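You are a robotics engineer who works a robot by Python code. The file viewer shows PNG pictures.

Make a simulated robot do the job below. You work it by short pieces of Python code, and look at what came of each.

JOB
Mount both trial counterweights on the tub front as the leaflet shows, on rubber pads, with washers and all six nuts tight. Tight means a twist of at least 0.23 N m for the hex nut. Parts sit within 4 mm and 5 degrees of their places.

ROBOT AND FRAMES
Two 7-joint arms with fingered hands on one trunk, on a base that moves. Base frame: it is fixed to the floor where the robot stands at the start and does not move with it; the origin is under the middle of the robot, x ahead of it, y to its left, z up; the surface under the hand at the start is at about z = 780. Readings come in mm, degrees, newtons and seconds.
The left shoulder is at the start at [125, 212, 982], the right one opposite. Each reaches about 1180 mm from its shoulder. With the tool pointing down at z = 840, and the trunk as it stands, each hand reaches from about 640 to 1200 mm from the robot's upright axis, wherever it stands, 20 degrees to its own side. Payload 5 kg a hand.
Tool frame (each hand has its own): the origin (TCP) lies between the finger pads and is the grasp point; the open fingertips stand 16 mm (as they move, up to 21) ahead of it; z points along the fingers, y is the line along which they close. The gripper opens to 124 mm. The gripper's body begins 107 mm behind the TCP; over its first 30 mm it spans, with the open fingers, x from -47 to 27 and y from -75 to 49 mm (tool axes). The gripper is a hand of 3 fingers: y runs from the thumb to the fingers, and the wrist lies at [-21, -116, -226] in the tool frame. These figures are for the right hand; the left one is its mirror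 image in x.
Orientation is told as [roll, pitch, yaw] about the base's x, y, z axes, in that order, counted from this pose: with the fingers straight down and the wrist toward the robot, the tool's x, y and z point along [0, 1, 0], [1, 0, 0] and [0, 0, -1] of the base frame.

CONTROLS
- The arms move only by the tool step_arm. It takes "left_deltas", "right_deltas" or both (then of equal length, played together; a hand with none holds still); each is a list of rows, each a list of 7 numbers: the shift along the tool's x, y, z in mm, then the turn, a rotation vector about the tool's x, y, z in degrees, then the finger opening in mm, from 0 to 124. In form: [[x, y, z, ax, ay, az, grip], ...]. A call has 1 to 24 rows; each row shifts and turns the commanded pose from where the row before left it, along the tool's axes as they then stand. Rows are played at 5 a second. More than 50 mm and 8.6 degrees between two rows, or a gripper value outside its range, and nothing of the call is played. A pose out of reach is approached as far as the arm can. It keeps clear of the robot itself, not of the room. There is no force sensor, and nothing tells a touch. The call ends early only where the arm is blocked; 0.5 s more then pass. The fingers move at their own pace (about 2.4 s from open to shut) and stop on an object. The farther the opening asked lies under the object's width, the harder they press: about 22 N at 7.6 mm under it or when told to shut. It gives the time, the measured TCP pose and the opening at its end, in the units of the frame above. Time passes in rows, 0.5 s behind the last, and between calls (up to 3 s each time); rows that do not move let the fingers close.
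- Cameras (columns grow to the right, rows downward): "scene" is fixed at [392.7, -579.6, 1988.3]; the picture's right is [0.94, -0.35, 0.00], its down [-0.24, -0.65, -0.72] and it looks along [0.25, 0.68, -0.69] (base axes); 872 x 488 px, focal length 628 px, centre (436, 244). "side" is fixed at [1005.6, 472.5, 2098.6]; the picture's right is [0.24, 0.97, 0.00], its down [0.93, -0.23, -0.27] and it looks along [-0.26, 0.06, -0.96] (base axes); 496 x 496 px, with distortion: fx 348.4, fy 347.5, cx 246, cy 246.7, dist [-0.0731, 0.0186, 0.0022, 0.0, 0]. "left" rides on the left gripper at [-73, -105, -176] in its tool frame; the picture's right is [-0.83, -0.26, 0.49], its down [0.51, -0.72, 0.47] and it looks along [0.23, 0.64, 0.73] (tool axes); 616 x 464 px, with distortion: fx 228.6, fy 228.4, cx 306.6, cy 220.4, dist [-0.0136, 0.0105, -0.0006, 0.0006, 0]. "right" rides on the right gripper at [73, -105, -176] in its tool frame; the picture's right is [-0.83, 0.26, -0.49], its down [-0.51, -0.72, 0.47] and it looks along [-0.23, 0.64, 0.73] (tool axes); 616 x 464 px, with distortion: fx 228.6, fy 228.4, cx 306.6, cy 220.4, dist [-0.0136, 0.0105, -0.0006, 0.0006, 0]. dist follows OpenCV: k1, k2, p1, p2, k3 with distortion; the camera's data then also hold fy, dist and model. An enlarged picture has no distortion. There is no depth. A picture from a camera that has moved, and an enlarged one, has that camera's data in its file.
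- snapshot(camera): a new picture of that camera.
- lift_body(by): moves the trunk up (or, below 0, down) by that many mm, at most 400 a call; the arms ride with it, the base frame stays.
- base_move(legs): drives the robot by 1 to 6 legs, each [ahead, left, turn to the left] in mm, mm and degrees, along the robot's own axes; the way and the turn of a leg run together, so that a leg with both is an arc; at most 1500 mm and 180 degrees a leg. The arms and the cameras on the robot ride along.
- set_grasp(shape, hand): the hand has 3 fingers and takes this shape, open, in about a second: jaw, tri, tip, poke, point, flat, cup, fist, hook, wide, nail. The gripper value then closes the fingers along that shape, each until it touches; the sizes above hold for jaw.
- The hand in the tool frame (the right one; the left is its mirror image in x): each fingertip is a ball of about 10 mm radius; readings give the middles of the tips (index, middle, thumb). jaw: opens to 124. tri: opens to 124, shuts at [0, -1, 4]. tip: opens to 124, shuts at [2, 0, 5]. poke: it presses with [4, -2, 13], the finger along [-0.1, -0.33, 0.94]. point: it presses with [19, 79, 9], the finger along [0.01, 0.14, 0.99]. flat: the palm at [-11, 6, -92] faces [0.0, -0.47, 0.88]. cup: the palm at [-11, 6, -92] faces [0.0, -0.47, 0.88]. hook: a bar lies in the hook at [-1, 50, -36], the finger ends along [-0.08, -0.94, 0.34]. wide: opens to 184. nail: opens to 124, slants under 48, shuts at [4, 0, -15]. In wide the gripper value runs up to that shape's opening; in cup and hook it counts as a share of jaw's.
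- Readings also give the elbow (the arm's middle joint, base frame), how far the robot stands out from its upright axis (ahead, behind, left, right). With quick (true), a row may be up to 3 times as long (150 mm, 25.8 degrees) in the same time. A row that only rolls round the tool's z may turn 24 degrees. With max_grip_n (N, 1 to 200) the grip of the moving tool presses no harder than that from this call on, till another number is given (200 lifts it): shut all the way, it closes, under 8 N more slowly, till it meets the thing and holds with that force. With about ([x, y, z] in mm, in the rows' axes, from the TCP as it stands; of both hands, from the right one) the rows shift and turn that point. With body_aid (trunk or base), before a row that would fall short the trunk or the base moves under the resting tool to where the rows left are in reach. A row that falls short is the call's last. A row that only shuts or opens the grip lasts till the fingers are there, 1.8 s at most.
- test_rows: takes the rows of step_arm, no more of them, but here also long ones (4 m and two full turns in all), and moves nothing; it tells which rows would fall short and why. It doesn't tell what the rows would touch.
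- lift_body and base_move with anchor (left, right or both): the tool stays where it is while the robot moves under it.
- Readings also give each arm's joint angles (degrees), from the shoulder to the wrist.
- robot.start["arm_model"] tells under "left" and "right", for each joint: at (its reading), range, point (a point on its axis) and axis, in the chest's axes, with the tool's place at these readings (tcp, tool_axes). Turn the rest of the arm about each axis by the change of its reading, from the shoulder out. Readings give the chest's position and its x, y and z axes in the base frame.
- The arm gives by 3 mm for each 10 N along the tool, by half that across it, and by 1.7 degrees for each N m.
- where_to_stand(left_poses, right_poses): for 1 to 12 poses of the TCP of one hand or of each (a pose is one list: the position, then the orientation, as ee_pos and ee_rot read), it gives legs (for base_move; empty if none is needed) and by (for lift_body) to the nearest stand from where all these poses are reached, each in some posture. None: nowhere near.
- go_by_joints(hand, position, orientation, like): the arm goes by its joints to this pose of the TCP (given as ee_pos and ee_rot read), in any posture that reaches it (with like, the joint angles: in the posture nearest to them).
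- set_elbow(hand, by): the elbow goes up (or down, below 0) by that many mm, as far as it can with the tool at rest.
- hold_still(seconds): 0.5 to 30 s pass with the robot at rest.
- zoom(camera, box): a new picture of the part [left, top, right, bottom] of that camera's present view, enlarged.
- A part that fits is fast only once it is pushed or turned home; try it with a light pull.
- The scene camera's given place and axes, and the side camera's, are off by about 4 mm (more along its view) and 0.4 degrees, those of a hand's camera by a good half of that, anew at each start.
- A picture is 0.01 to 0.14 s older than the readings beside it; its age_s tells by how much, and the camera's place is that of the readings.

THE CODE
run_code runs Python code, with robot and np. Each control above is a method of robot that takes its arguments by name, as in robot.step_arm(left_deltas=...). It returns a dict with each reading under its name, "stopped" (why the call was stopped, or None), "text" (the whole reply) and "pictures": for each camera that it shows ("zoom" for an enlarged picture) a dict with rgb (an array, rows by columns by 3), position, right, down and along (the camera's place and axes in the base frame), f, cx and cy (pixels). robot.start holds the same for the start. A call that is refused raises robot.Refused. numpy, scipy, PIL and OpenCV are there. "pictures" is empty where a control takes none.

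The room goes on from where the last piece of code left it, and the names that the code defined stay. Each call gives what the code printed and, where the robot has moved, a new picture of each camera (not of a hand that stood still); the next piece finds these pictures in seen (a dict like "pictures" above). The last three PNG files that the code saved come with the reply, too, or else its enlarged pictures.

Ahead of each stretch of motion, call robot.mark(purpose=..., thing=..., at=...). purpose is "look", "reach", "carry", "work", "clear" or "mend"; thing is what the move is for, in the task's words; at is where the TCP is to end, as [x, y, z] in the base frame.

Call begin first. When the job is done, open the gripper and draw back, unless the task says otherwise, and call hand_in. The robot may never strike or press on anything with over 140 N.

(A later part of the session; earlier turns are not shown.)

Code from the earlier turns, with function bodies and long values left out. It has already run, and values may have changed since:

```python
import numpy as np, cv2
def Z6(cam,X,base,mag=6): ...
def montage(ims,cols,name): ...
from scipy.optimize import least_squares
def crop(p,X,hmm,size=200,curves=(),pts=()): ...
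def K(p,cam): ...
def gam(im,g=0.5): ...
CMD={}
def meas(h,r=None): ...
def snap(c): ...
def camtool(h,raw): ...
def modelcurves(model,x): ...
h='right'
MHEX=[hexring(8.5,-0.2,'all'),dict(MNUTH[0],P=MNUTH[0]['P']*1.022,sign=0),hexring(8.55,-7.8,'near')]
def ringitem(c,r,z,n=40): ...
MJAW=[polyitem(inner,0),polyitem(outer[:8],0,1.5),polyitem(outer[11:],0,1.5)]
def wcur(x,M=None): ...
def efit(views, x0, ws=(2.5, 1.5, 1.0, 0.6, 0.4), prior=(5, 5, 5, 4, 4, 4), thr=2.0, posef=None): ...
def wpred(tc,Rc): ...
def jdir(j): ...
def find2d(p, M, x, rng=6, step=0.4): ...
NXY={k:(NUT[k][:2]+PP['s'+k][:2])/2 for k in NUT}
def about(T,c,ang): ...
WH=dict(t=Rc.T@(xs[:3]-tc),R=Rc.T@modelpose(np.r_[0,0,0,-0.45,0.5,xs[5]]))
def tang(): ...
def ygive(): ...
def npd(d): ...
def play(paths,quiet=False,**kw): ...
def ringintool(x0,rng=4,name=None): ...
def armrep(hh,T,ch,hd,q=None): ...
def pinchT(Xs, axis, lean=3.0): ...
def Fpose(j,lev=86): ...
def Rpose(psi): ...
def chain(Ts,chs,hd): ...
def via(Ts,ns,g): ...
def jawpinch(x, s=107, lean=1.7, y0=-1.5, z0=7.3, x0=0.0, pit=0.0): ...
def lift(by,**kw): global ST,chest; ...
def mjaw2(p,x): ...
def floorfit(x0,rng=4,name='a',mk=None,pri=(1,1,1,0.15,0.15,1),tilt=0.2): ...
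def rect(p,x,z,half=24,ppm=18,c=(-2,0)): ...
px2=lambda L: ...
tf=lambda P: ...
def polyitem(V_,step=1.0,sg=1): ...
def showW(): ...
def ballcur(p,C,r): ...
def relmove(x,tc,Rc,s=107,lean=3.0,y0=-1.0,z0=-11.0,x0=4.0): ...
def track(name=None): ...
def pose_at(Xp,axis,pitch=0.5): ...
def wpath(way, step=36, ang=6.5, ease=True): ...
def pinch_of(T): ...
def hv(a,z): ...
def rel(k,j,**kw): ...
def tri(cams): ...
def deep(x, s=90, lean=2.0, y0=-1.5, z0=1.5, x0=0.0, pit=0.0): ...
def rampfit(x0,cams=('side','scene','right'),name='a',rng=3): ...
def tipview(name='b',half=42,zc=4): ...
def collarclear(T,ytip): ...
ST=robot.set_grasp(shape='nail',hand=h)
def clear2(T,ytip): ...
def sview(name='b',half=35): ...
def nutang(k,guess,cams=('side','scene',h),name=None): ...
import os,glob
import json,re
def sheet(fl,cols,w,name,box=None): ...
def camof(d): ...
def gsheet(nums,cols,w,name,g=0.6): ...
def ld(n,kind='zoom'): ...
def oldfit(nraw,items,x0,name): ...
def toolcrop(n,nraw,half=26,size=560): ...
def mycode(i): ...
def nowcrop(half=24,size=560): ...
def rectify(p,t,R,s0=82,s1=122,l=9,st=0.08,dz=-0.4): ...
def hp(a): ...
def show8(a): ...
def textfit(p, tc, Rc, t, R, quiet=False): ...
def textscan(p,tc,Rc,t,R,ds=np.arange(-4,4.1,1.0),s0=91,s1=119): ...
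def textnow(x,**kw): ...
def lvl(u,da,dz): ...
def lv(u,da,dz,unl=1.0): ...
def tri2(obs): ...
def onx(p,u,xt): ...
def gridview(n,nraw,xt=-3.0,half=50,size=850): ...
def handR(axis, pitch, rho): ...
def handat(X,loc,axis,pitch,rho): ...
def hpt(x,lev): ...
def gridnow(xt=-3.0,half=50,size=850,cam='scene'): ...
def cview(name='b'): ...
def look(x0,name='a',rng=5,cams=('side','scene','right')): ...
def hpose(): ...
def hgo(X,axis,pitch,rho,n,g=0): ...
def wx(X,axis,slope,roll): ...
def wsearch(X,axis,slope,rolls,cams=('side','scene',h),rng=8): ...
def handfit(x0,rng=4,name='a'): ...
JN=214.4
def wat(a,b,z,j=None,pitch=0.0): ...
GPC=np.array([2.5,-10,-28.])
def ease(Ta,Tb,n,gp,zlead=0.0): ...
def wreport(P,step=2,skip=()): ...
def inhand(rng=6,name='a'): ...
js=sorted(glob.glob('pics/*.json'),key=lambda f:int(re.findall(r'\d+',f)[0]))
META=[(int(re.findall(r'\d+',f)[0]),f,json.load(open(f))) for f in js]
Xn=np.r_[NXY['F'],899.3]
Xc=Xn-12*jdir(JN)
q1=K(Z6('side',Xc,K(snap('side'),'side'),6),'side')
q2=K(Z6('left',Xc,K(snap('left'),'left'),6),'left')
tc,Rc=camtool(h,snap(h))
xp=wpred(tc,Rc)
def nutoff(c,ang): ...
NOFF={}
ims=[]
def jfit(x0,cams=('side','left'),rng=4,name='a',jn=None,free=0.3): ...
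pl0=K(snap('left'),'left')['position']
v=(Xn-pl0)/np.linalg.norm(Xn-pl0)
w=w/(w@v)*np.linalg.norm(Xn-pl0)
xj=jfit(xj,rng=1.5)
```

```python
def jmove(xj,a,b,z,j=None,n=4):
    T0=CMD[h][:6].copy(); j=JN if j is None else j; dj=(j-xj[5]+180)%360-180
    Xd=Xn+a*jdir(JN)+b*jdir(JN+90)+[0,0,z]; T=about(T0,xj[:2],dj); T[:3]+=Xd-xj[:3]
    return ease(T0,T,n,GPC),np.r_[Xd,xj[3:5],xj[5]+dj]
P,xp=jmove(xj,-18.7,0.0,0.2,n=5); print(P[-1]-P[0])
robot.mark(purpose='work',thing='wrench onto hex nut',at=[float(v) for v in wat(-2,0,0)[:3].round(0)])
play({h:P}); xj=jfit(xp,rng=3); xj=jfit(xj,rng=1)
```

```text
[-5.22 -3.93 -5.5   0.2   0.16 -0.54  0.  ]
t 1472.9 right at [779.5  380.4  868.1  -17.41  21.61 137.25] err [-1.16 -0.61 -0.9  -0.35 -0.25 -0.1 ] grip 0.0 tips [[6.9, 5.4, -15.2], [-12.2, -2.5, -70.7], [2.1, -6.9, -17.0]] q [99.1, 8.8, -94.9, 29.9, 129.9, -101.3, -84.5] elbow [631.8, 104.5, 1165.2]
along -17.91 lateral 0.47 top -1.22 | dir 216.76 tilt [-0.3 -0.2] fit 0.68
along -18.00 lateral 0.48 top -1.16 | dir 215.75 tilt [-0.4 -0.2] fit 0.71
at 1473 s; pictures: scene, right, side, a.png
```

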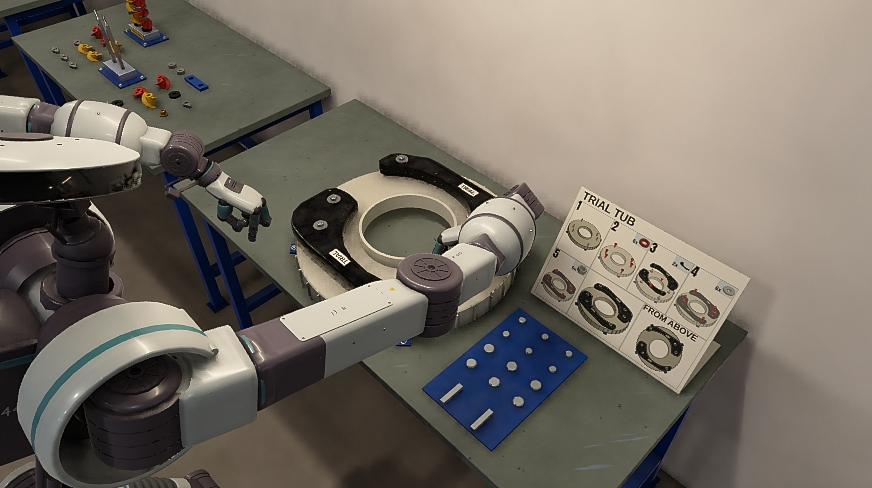

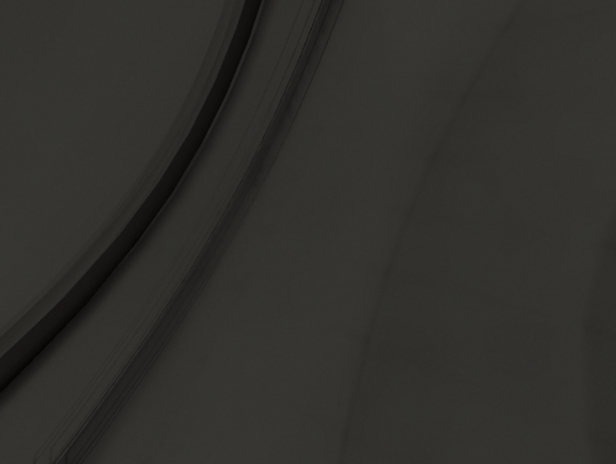

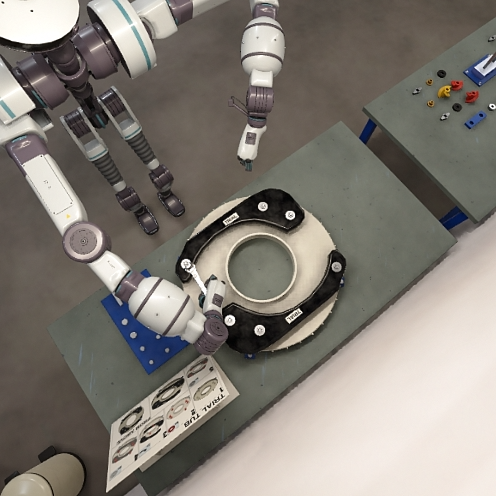

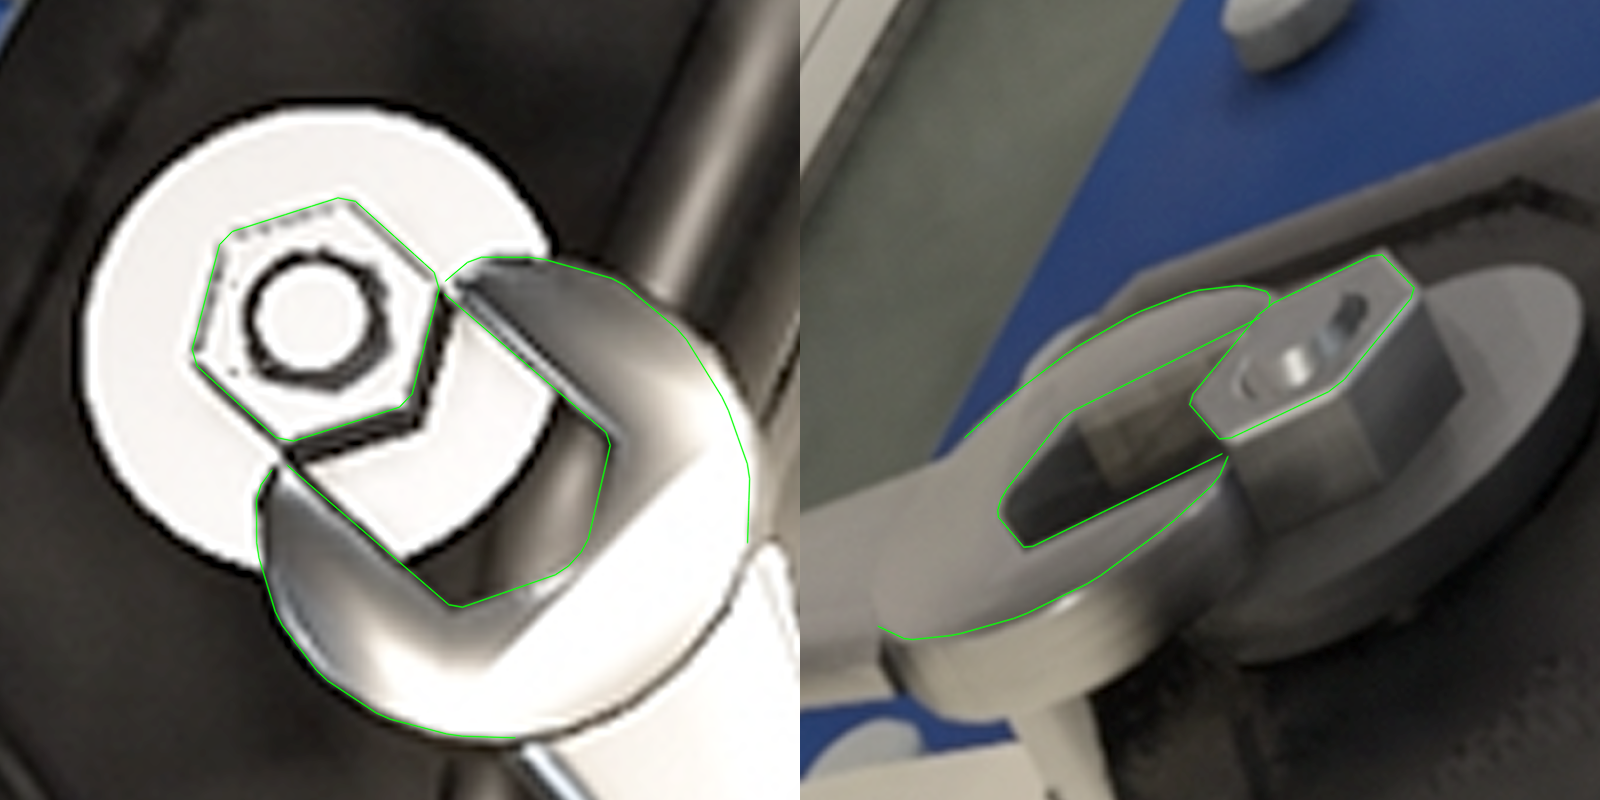

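```python
P1,x1=jmove(xj,-17.8,-0.25,-0.1,j=214.8,n=2)
play({h:P1}); xj=jfit(x1,rng=2,name=None); xj=jfit(xj,rng=1,name='b')
P2,x2=jmove(xj,-12.5,0.0,-0.2,j=xj[5],n=5); print(P2[-1]-P2[0])
play({h:P2}); xj=jfit(x2,rng=6); xj=jfit(xj,rng=1)
```

```text
t 1473.8 right at [778.9  379.8  867.4  -16.36  22.17 136.41] err [-1.76 -0.32 -2.66  0.33  0.03  0.01] grip 0.0 tips [[6.6, 3.5, -14.7], [-12.2, -2.5, -70.7], [2.1, -6.9, -17.0]] q [98.9, 9.7, -94.2, 31.2, 130.3, -100.3, -83.5] elbow [634.1, 95.9, 1164.9]
along -17.97 lateral 0.41 top -0.19 | dir 214.99 tilt [-0.4  0. ] fit 0.66
along -17.99 lateral 0.36 top -0.19 | dir 212.76 tilt [-0.3  0.2] fit 0.69
[-4.73 -2.8  -0.01  0.    0.    0.    0.  ]
t 1474.9 right at [776.   377.8  868.4  -16.43  22.11 136.39] err [ 0.07  0.48 -1.64  0.27 -0.03 -0.02] grip 0.0 tips [[6.7, 4.9, -15.2], [-12.2, -2.5, -70.7], [2.1, -6.9, -17.0]] q [98.9, 10.9, -94.1, 33.6, 130.2, -99.6, -82.5] elbow [636.2, 88.7, 1165.8]
along -13.64 lateral 0.31 top 0.81 | dir 213.13 tilt [-0.6 -0.2] fit 0.72
along -13.58 lateral 0.27 top 0.84 | dir 212.94 tilt [-0.6 -0.3] fit 0.69
at 1475 s; pictures: scene, right, side, b.png, a.png
```

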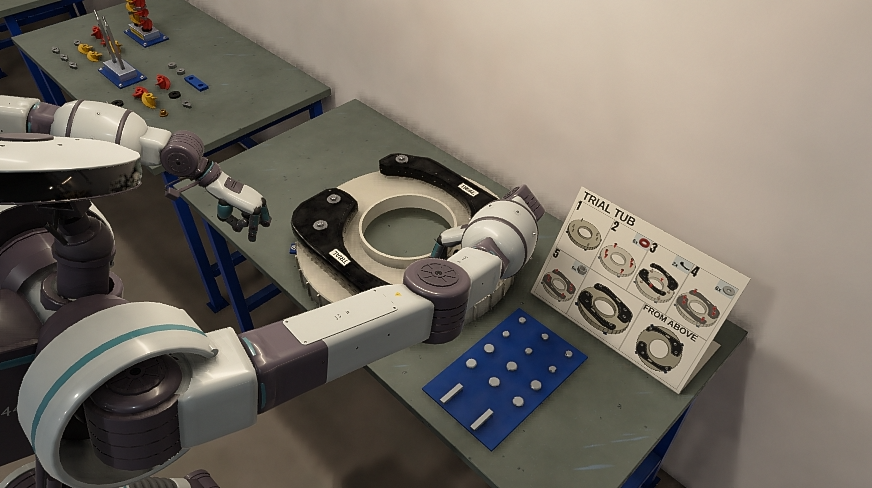

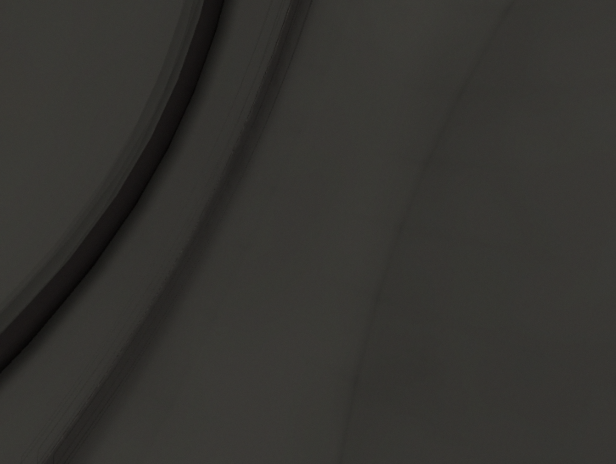

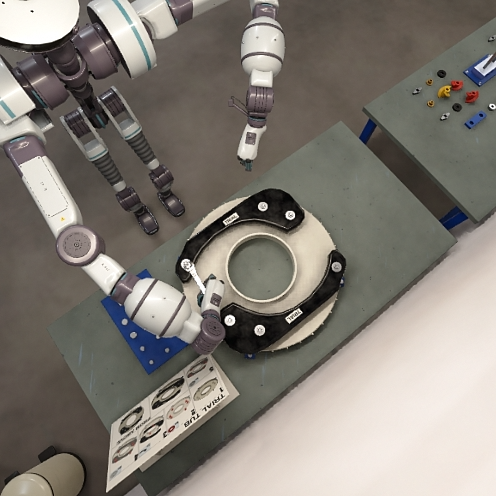

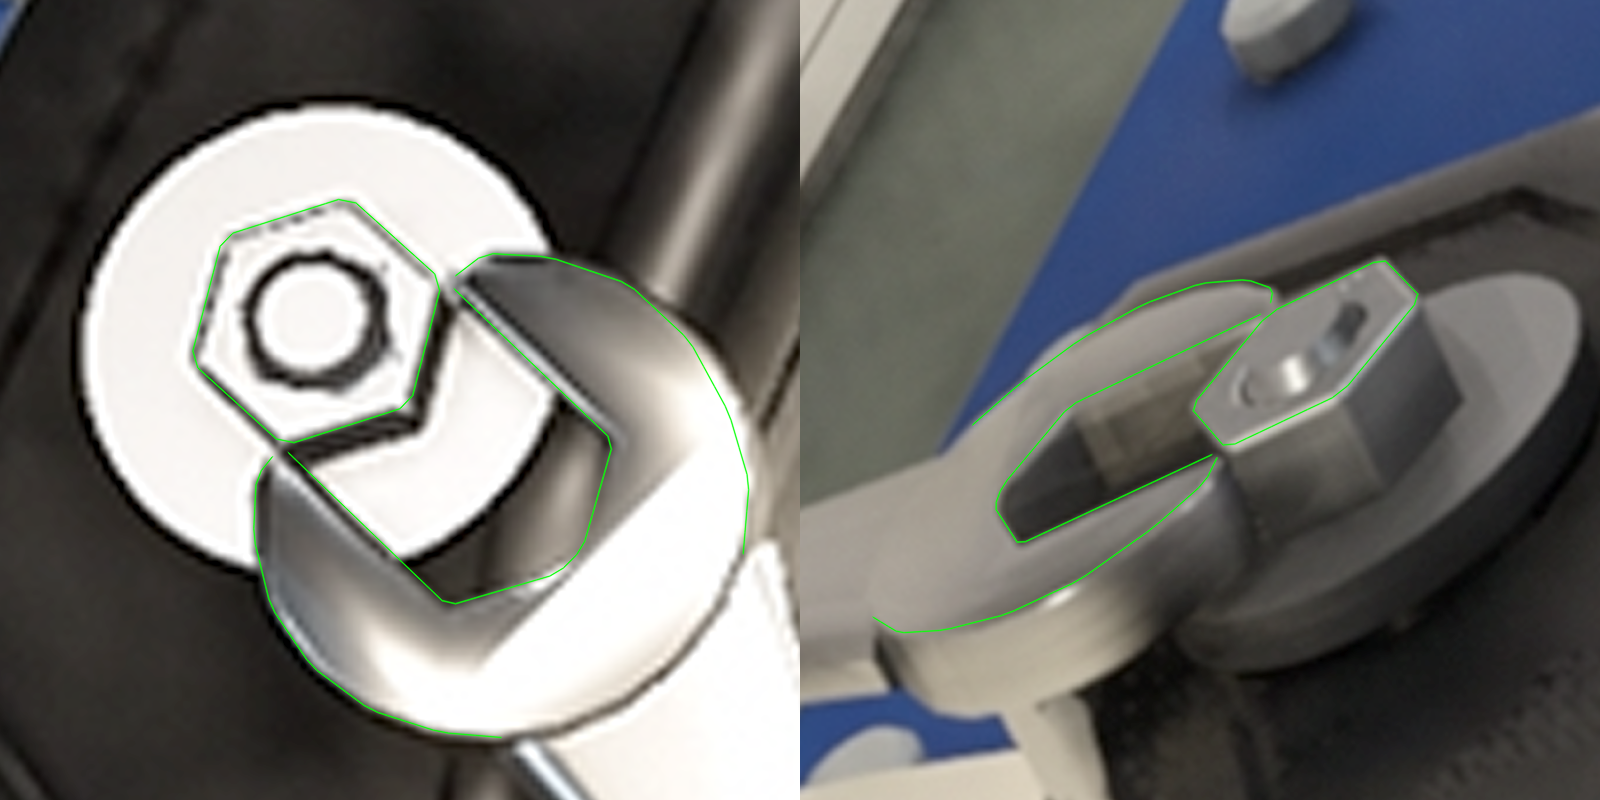

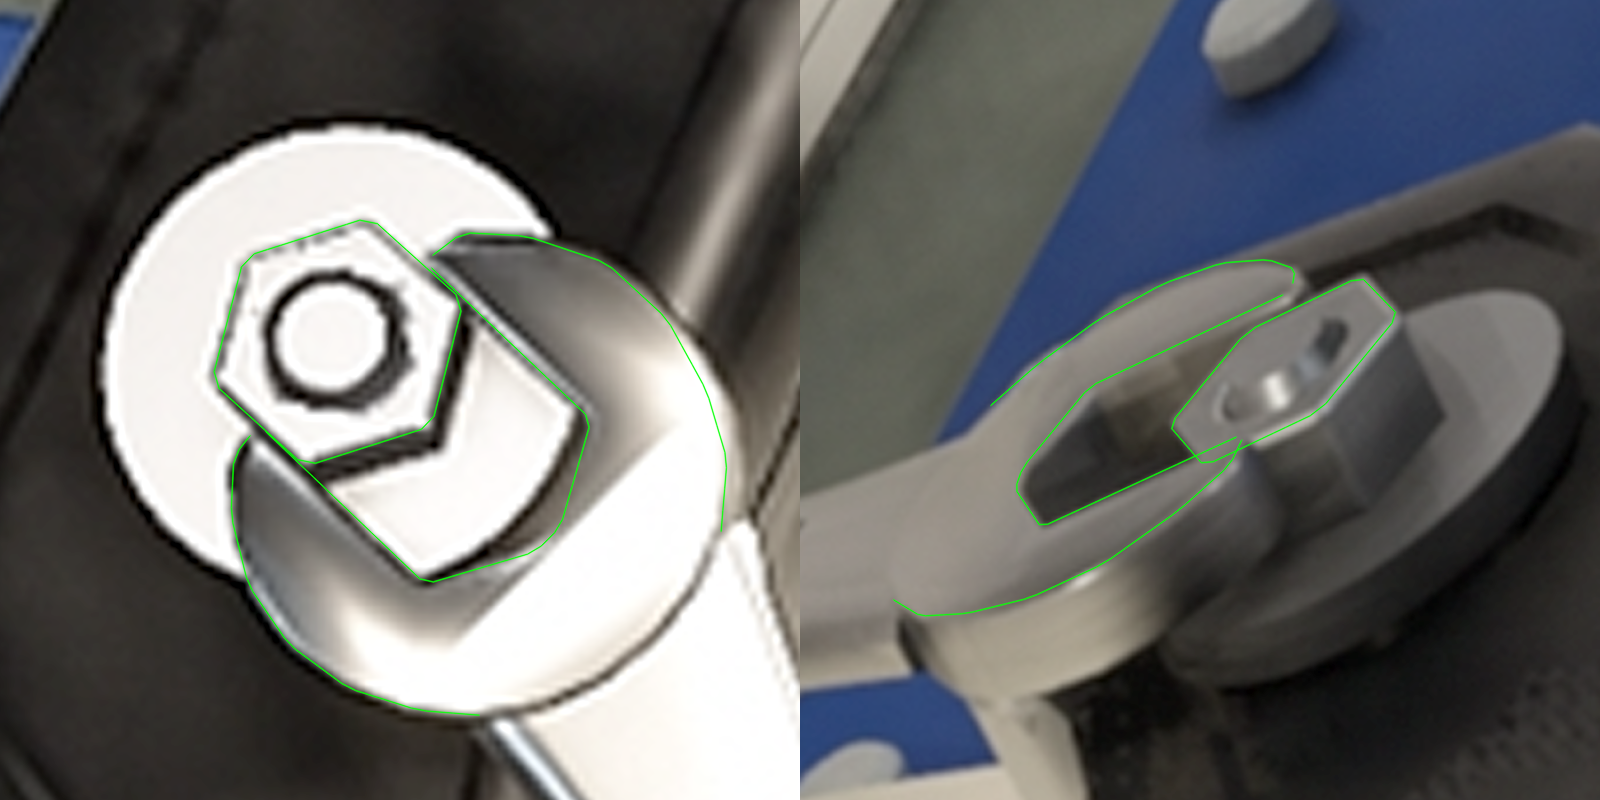

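```python
P2,x2=jmove(xj,-2.0,0.2,-0.7,j=214.2,n=8); print(P2[-1]-P2[0])
play({h:P2}); xj=jfit(x2,rng=8); xj=jfit(xj,rng=1)
```

```text
[-10.36  -4.68  -1.54  -0.48  -0.37   1.26   0.  ]
t 1476.9 right at [766.4  372.8  866.4  -16.87  21.87 137.17] err [ 0.83  0.16 -2.1   0.31  0.11 -0.5 ] grip 0.0 tips [[6.7, 4.9, -15.2], [-13.0, -2.7, -69.9], [2.1, -6.9, -17.0]] q [98.7, 13.2, -93.8, 38.7, 129.7, -98.2, -81.1] elbow [642.8, 64.9, 1169.4]
along -1.68 lateral 0.13 top -1.14 | dir 213.65 tilt [-0.8 -0. ] fit 0.69
along -1.77 lateral 0.16 top -1.14 | dir 213.90 tilt [-1.   0.2] fit 0.68
at 1477 s; pictures: scene, right, side, a.png
```

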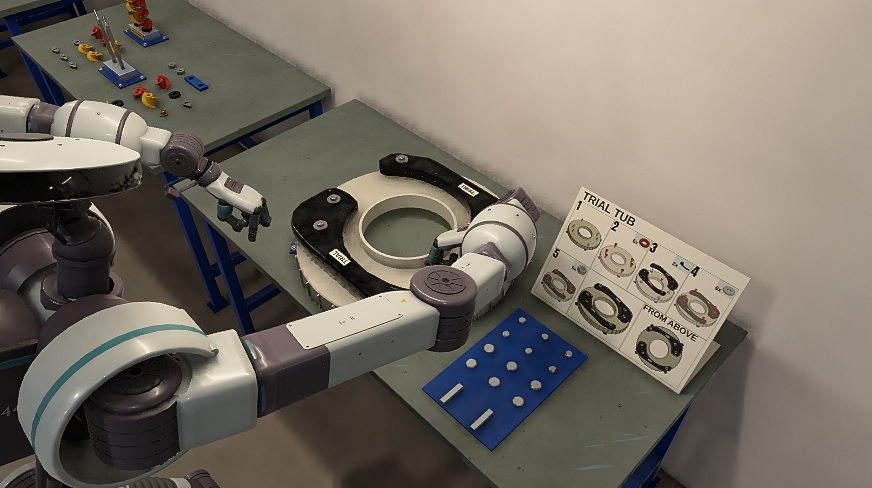

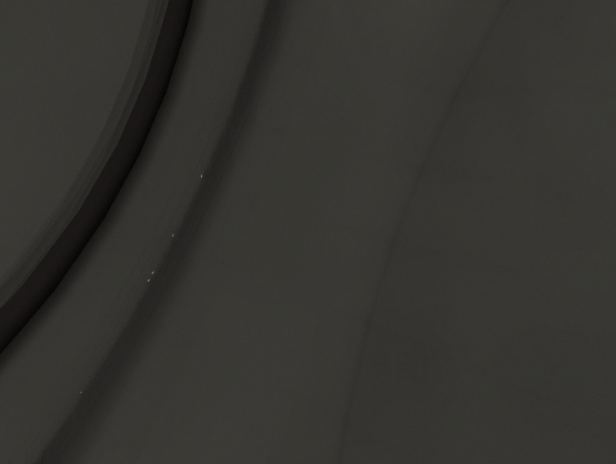

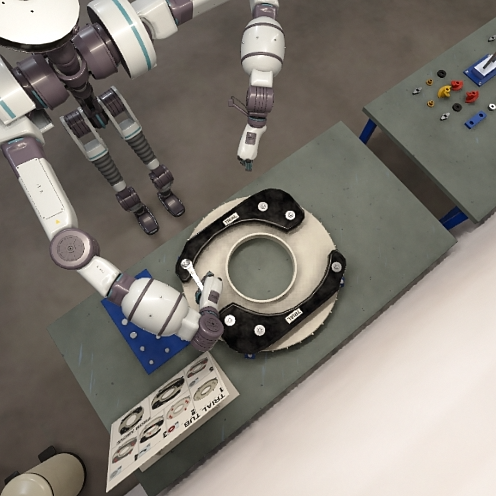

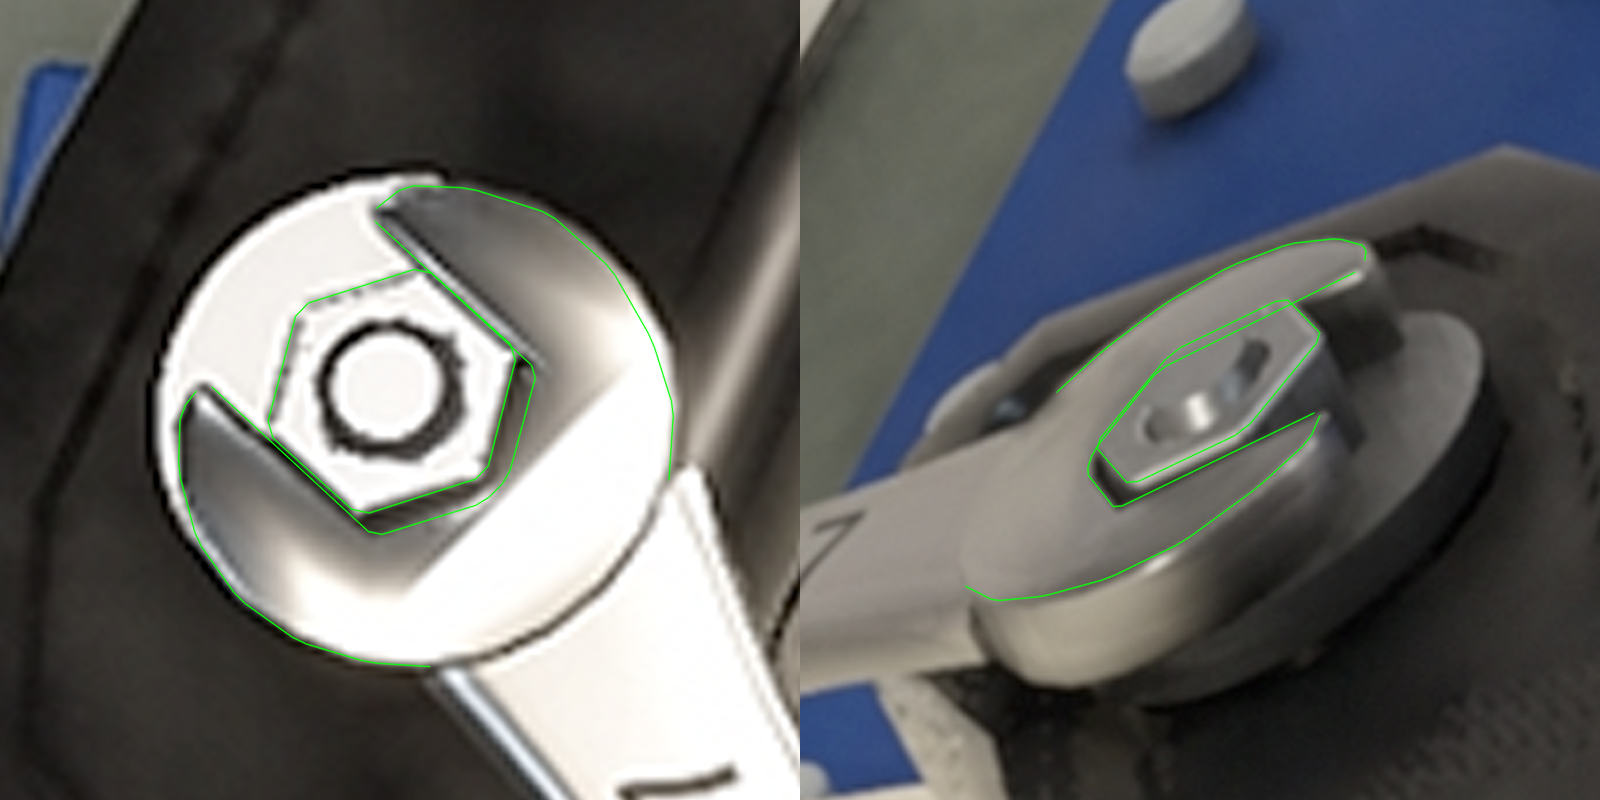

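```python
PIV=NXY['F'].copy(); TS0=CMD[h][:6].copy(); ROT=0.0
def arc(deg,n,dz=0.0):
    T0=CMD[h][:6].copy(); P=[]
    for u in np.linspace(0,1,n+1):
        s=0.5*u+0.5*(0.5-0.5*np.cos(np.pi*u)); Q=about(T0,PIV,-deg*s); Q[2]+=dz*min(1,2*u); P.append(np.r_[Q,0])
    return np.array(P)
robot.mark(purpose='work',thing='hex nut',at=[float(v) for v in about(TS0,PIV,-70)[:3].round(0)])
play({h:arc(20,9)}); ROT+=20
def jturn(guess,cams=('side','left'),name='a'):
    # the jaw on the nut: search its direction, then fit
    best=None; q={c:K(Z6(c,Xn,K(snap(c),c),6),c) for c in cams}
    for c in cams: q[c]['position']=q[c]['position']-NOFF[c]
    for j in guess+np.arange(-4,14.1,2):
        x0=np.r_[Xn-1.8*jdir(j)+[0,0,-1.0],0,0,j]; s=sum(find2d(q[c],MJAW,x0,2.5,0.5)[1] for c in cams)
        if best is None or s>best[0]: best=(s,x0)
    x=jfit(best[1],cams=cams,rng=3,jn=best[1][5],name=None,free=0.6); return jfit(x,cams=cams,rng=1,jn=x[5],name=name,free=0.6)
xj=jturn(213.9-20)
cview()
```

```text
t 1479.2 right at [773.5  341.6  868.7   -8.8   26.14 117.5 ] err [ 0.32 -0.3   0.2  -0.1  -0.19 -0.17] grip 0.0 tips [[6.3, 5.3, -13.4], [-12.3, -3.6, -67.5], [2.1, -6.9, -17.0]] q [97.9, 25.9, -92.6, 54.5, 133.0, -82.3, -65.7] elbow [655.4, -36.6, 1169.1]
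along -0.12 lateral -0.90 top -1.10 | dir 193.44 tilt [-0.3  0.2] fit 0.57
along -0.22 lateral -0.76 top -0.23 | dir 192.98 tilt [-3.5  0.3] fit 0.54
at 1479 s; pictures: scene, right, side, a.png, b.png
```

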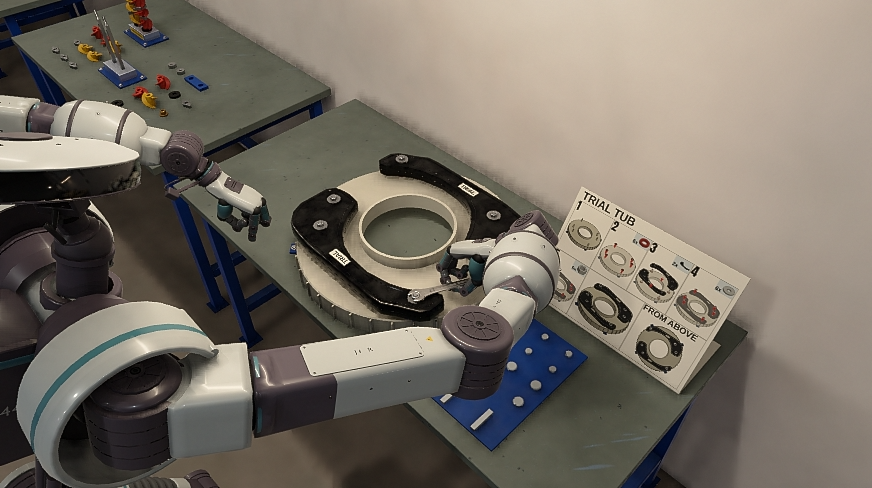

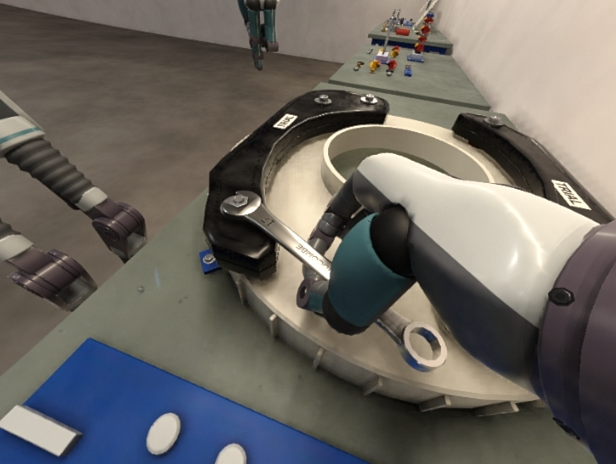

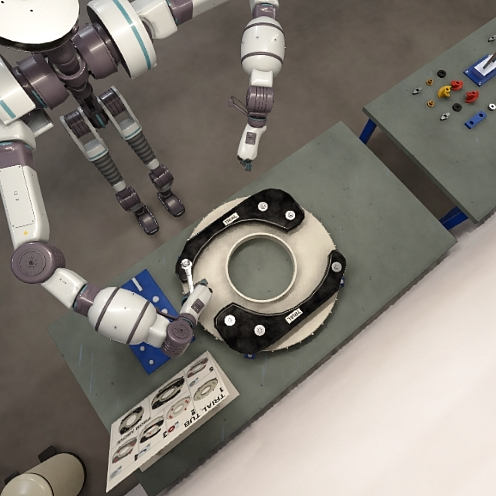

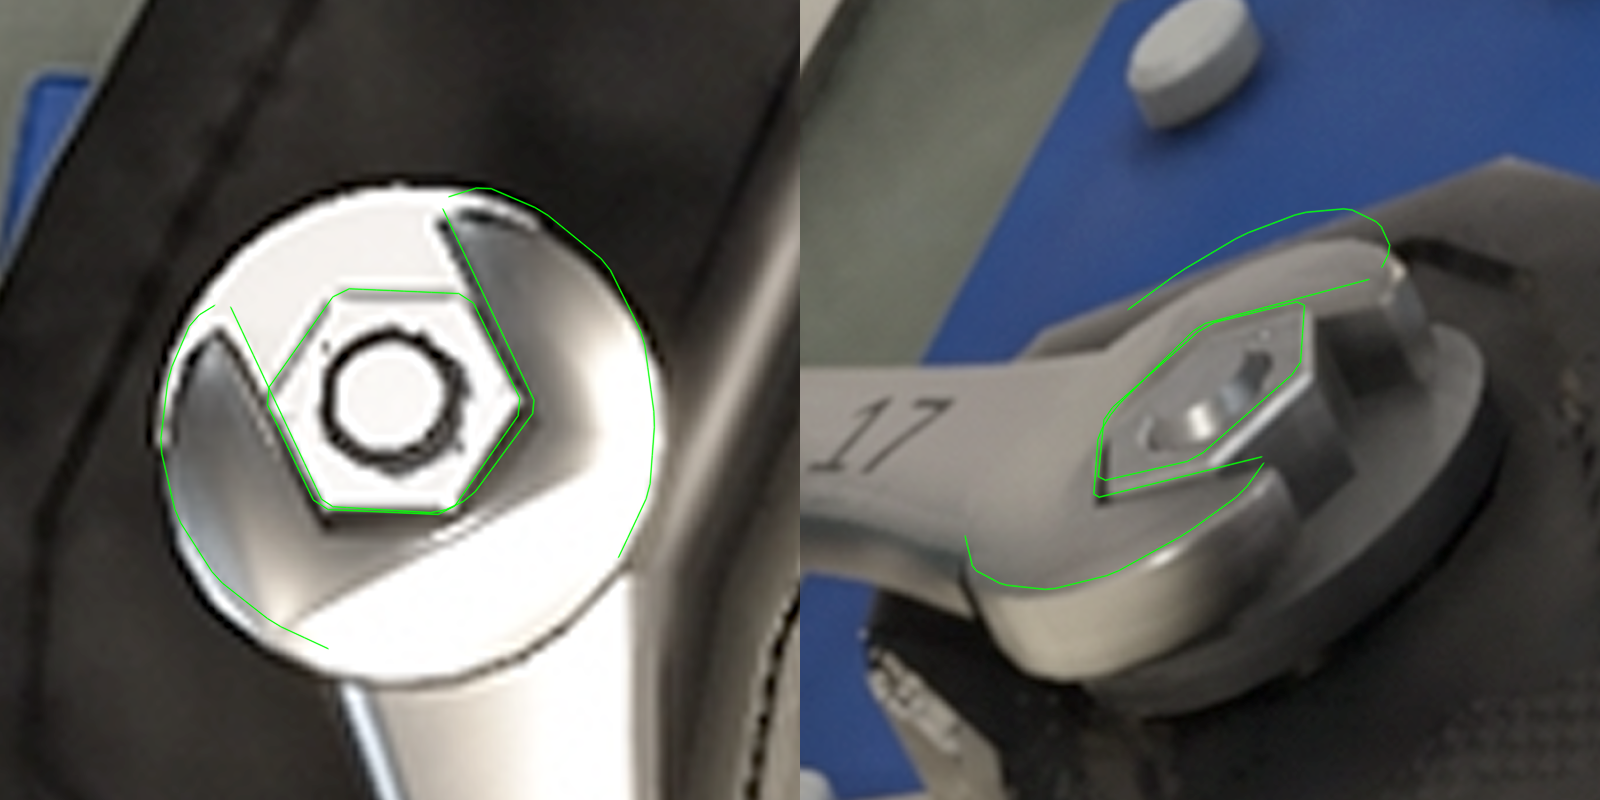

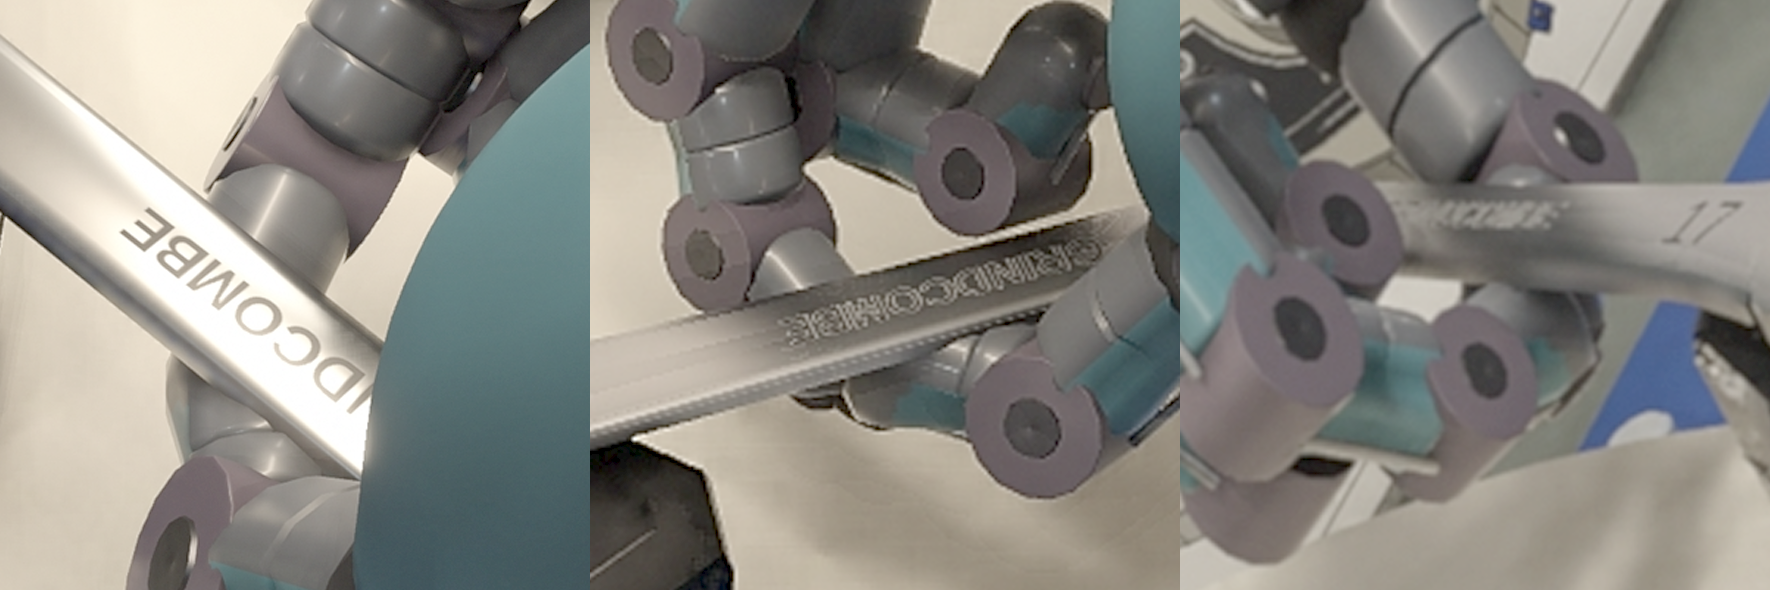

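```python
LEV=104.0
x,tc,Rc=inhand(name=None); o=rel('F',195,name=None)
HOLD=[(ROT,WH['t'].copy(),ygive(),o['jn'],np.array(ST[h+'_fingertips']))]
play({h:arc(25,10)}); ROT+=25
x,tc,Rc=inhand(name=None); o=rel('F',o['jn']-24,name='a'); HOLD.append((ROT,WH['t'].copy(),ygive(),o['jn'],np.array(ST[h+'_fingertips'])))
print('turned from finger-snug %.1f'%(235-o['jn']),'arm %.2f'%tang())
cview()
```

```text
hand fit 0.77 [0.73, 0.97] [-0.17 -0.85  0.29  0.44  0.06 -0.07]
hand fit 0.77 [0.72, 0.98] [ 0.01 -0.08 -0.01  0.07 -0.    0.03]
   lever 103.5 top at pinch y -11.04 z -30.30 | droop(jaw down) 25.8 swivel 27.3 roll 4.2
   world: jaw [684.7 335.6 896.9] dir 194.5 slope 0.1 roll 0.2 in hand [84.7 36.4 14.4]
in hand: jaw [84.67 36.57 14.39] ring [-59.93 -49.81 -70.44] turn [0.19 0.08 0.19] fit 0.78 [0.73, 0.98] t 1479.2
   lever 103.6 top at pinch y -11.03 z -30.39 | droop(jaw down) 25.8 swivel 27.3 roll 4.4
   right jaw 1.00 1.00 nut 0.77 0.91 nut off [ 2.3  -1.37] ang -194.0 rel a -0.53 b -1.32 z -2.43
   side no jaw 0.96 0.44
   scene jaw 0.97 0.81 nut 0.79 0.78 nut off [-0.02  0.07] ang -192.2 rel a -2.05 b -0.55 z -1.77
F: along -1.72 lateral -0.05 top -1.03 | jaw dir -165.58 nut dir 196.02 | tilt [-0.5  0.1] res 0.9 d [-0.84  0.48  1.4 ]
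t 1481.5 right at [767.6  303.5  867.5    3.02  27.42  92.6 ] err [ 0.32  0.64 -1.   -0.22 -0.12 -0.07] grip 0.0 tips [[6.9, 6.0, -13.7], [-11.3, -4.4, -64.1], [1.7, -6.5, -15.7]] q [96.5, 41.4, -92.4, 75.0, 132.0, -59.3, -46.5] elbow [641.0, -165.1, 1175.9]
hand fit 0.74 [0.76, 0.99] [ 0.07 -0.11  0.13  0.15  0.37  0.16]
hand fit 0.75 [0.75, 0.99] [ 0.    0.01 -0.    0.   -0.    0.01]
   lever 103.0 top at pinch y -10.65 z -29.70 | droop(jaw down) 25.5 swivel 27.2 roll 4.3
   world: jaw [684.7 334.5 896. ] dir 169.8 slope 0.5 roll 0.2 in hand [84.7 36.5 14.2]
in hand: jaw [84.67 36.47 14.24] ring [-60.77 -49.53 -69.54] turn [0. 0. 0.] fit 0.75 [0.76, 1.0] t 1481.5
   lever 103.0 top at pinch y -10.65 z -29.70 | droop(jaw down) 25.5 swivel 27.2 roll 4.3
   right jaw 1.00 1.00 nut 0.74 1.00 nut off [ 2.31 -3.34] ang 141.4 rel a 0.08 b -2.13 z -3.34
   side jaw 0.93 0.58 nut 0.88 0.65 nut off [-0.11  0.28] ang 143.2 rel a 0.55 b 0.31 z -2.64
   scene jaw 0.94 0.83 nut 0.77 0.59 nut off [0.23 0.48] ang 141.4 rel a -1.65 b -0.39 z -2.18
F: along -1.14 lateral -0.23 top -1.40 | jaw dir 169.75 nut dir 171.46 | tilt [0.  0.6] res 6.8 d [-1.36  1.28  1.94]
turned from finger-snug 63.5 arm 0.29
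at 1482 s; pictures: scene, right, side, a.png, b.png
```

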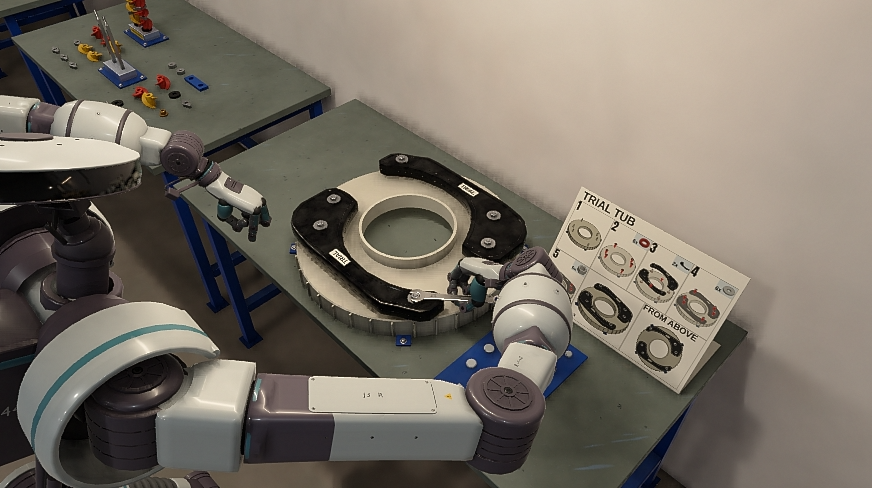

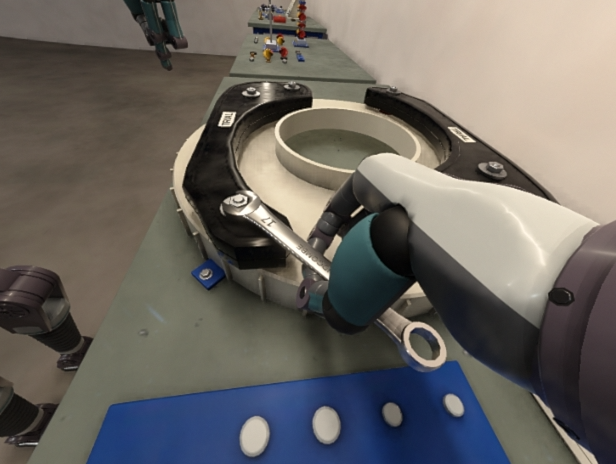

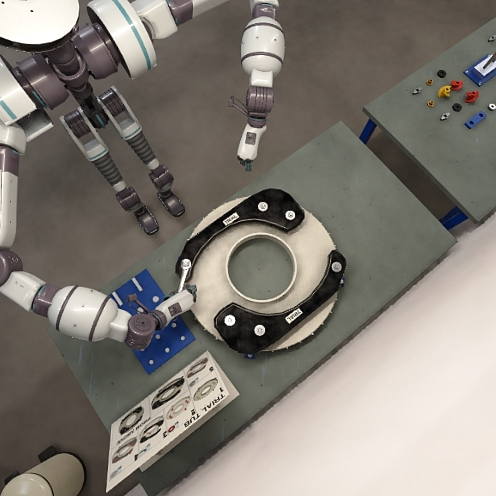

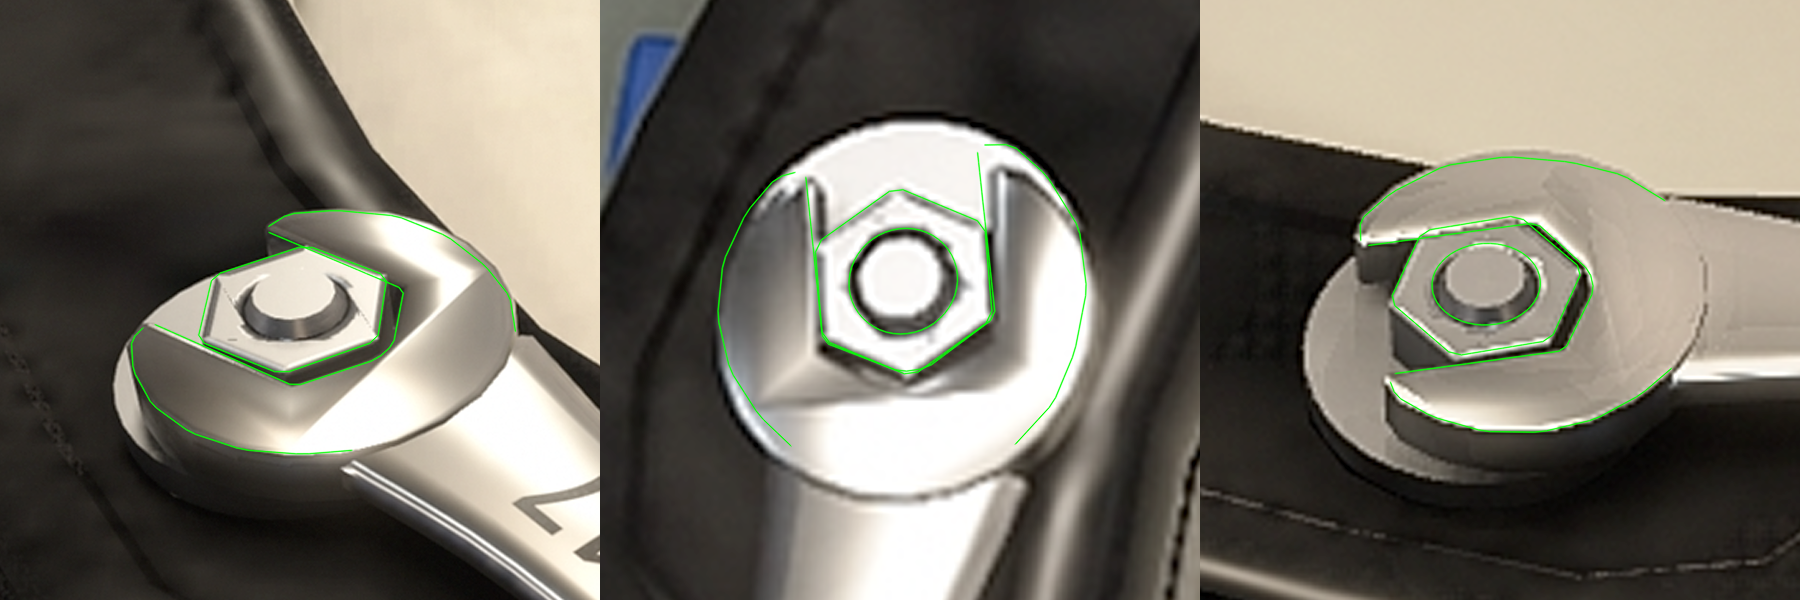

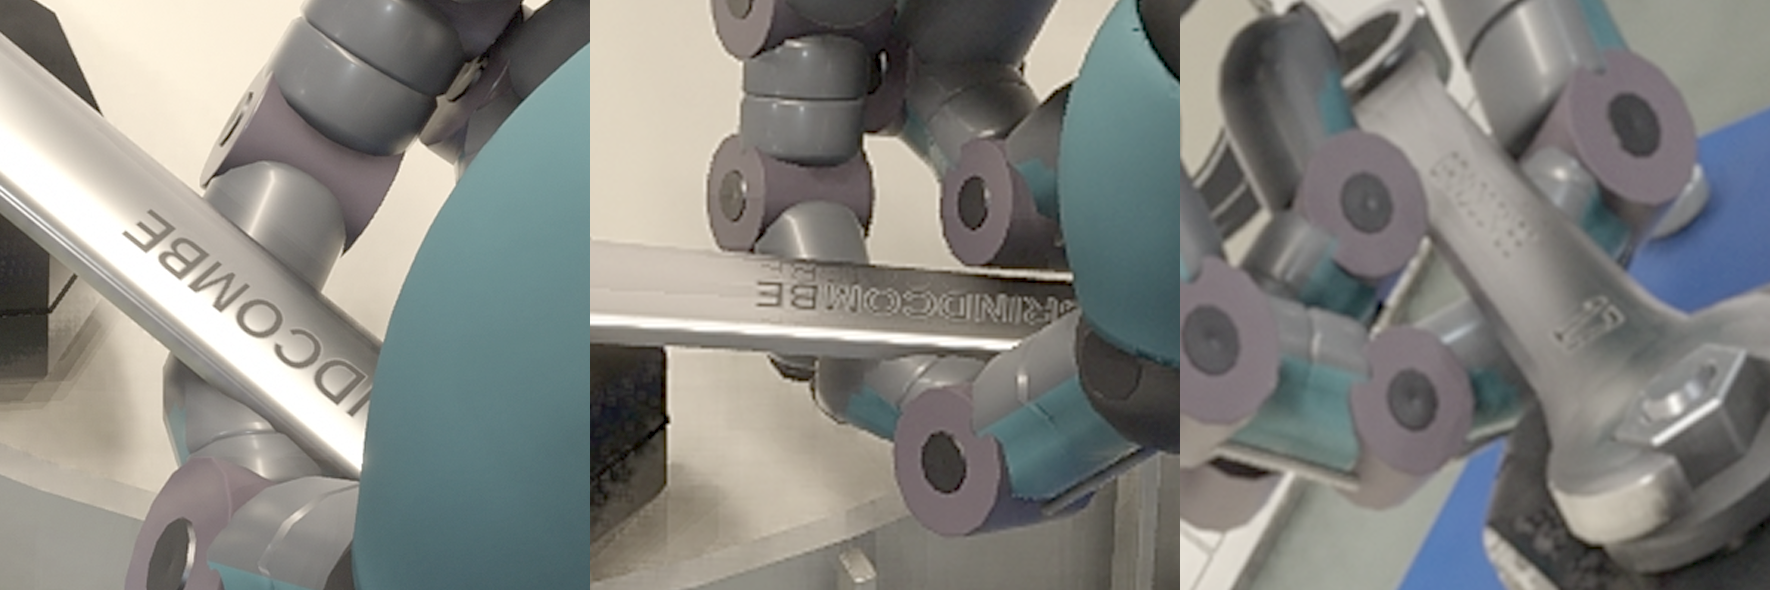

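```python
def rec(deg,name=None):
    global o,x,ROT
    ROT+=deg; x,tc,Rc=inhand(name=None); o=rel('F',o['jn']-deg,name=name,cams=('scene',)); HOLD.append((ROT,WH['t'].copy(),ygive(),o['jn'],np.array(ST[h+'_fingertips'])))
    print('==== turned from finger-snug %.1f'%(235-o['jn']),'arm %.2f'%tang(),'hand rot err',(meas(h)[3:]-CMD[h][3:6]).round(2))
P=arc(28,10); wreport(P,3,skip=('nutF',))
play({h:arc(14,7)}); rec(14)
```

```text
[767. 303. 869.   3.  28.  93.] jaw [684. 335. 898.] wrench (3.4, 'near') hand 11.1 near
[763. 293. 869.   7.  27.  86.] jaw [684. 335. 898.] wrench (3.4, 'near') hand 9.8 near
[753. 279. 869.  11.  25.  75.] jaw [684. 335. 898.] wrench (3.4, 'near') hand 10.7 near
[744. 269. 869.  15.  23.  66.] jaw [683. 334. 898.] wrench (3.4, 'near') hand 17.3 near
t 1483.4 right at [757.4  283.2  866.2    9.76  26.13  78.53] err [ 0.59 -0.06 -2.3  -0.05  0.2  -0.14] grip 0.0 tips [[6.9, 6.0, -13.7], [-12.3, -3.5, -61.4], [2.5, -7.4, -16.6]] q [96.8, 48.9, -95.1, 86.0, 128.8, -44.9, -34.0] elbow [621.2, -225.7, 1186.7]
hand fit 0.77 [0.78, 0.99] [-0.99 -0.36  0.88  0.1   0.27  0.41]
hand fit 0.78 [0.79, 1.0] [ 0.01 -0.02  0.04  0.02  0.02  0.01]
   lever 103.8 top at pinch y -10.90 z -30.10 | droop(jaw down) 25.2 swivel 26.8 roll 4.2
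   world: jaw [682.9 335.1 898.2] dir 156.0 slope 1.2 roll 0.6 in hand [85.9 36.  13.8]
in hand: jaw [85.88 35.96 13.81] ring [-60.62 -48.9  -69.28] turn [ 0. -0.  0.] fit 0.77 [0.78, 1.0] t 1483.4
   lever 103.8 top at pinch y -10.90 z -30.10 | droop(jaw down) 25.2 swivel 26.8 roll 4.2
   right jaw 1.00 1.00 nut 0.69 0.87 nut off [-1.02 -0.12] ang 127.7 rel a -1.78 b -0.18 z -1.06
   scene jaw 0.90 0.75 nut 0.71 0.85 nut off [-0.04  0.08] ang 128.7 rel a -1.74 b 0.00 z -1.23
F: along -1.73 lateral -0.16 top -1.15 | jaw dir 156.03 nut dir 157.74 | tilt [0.3 1.3] res 0.8 d [ 0.98  0.12 -0.09]
==== turned from finger-snug 77.3 arm -0.11 hand rot err [-0.05  0.2  -0.14]
at 1483 s; pictures: scene, right, side, 6240_zoom.png, 6241_zoom.png, 6243_zoom.png
```

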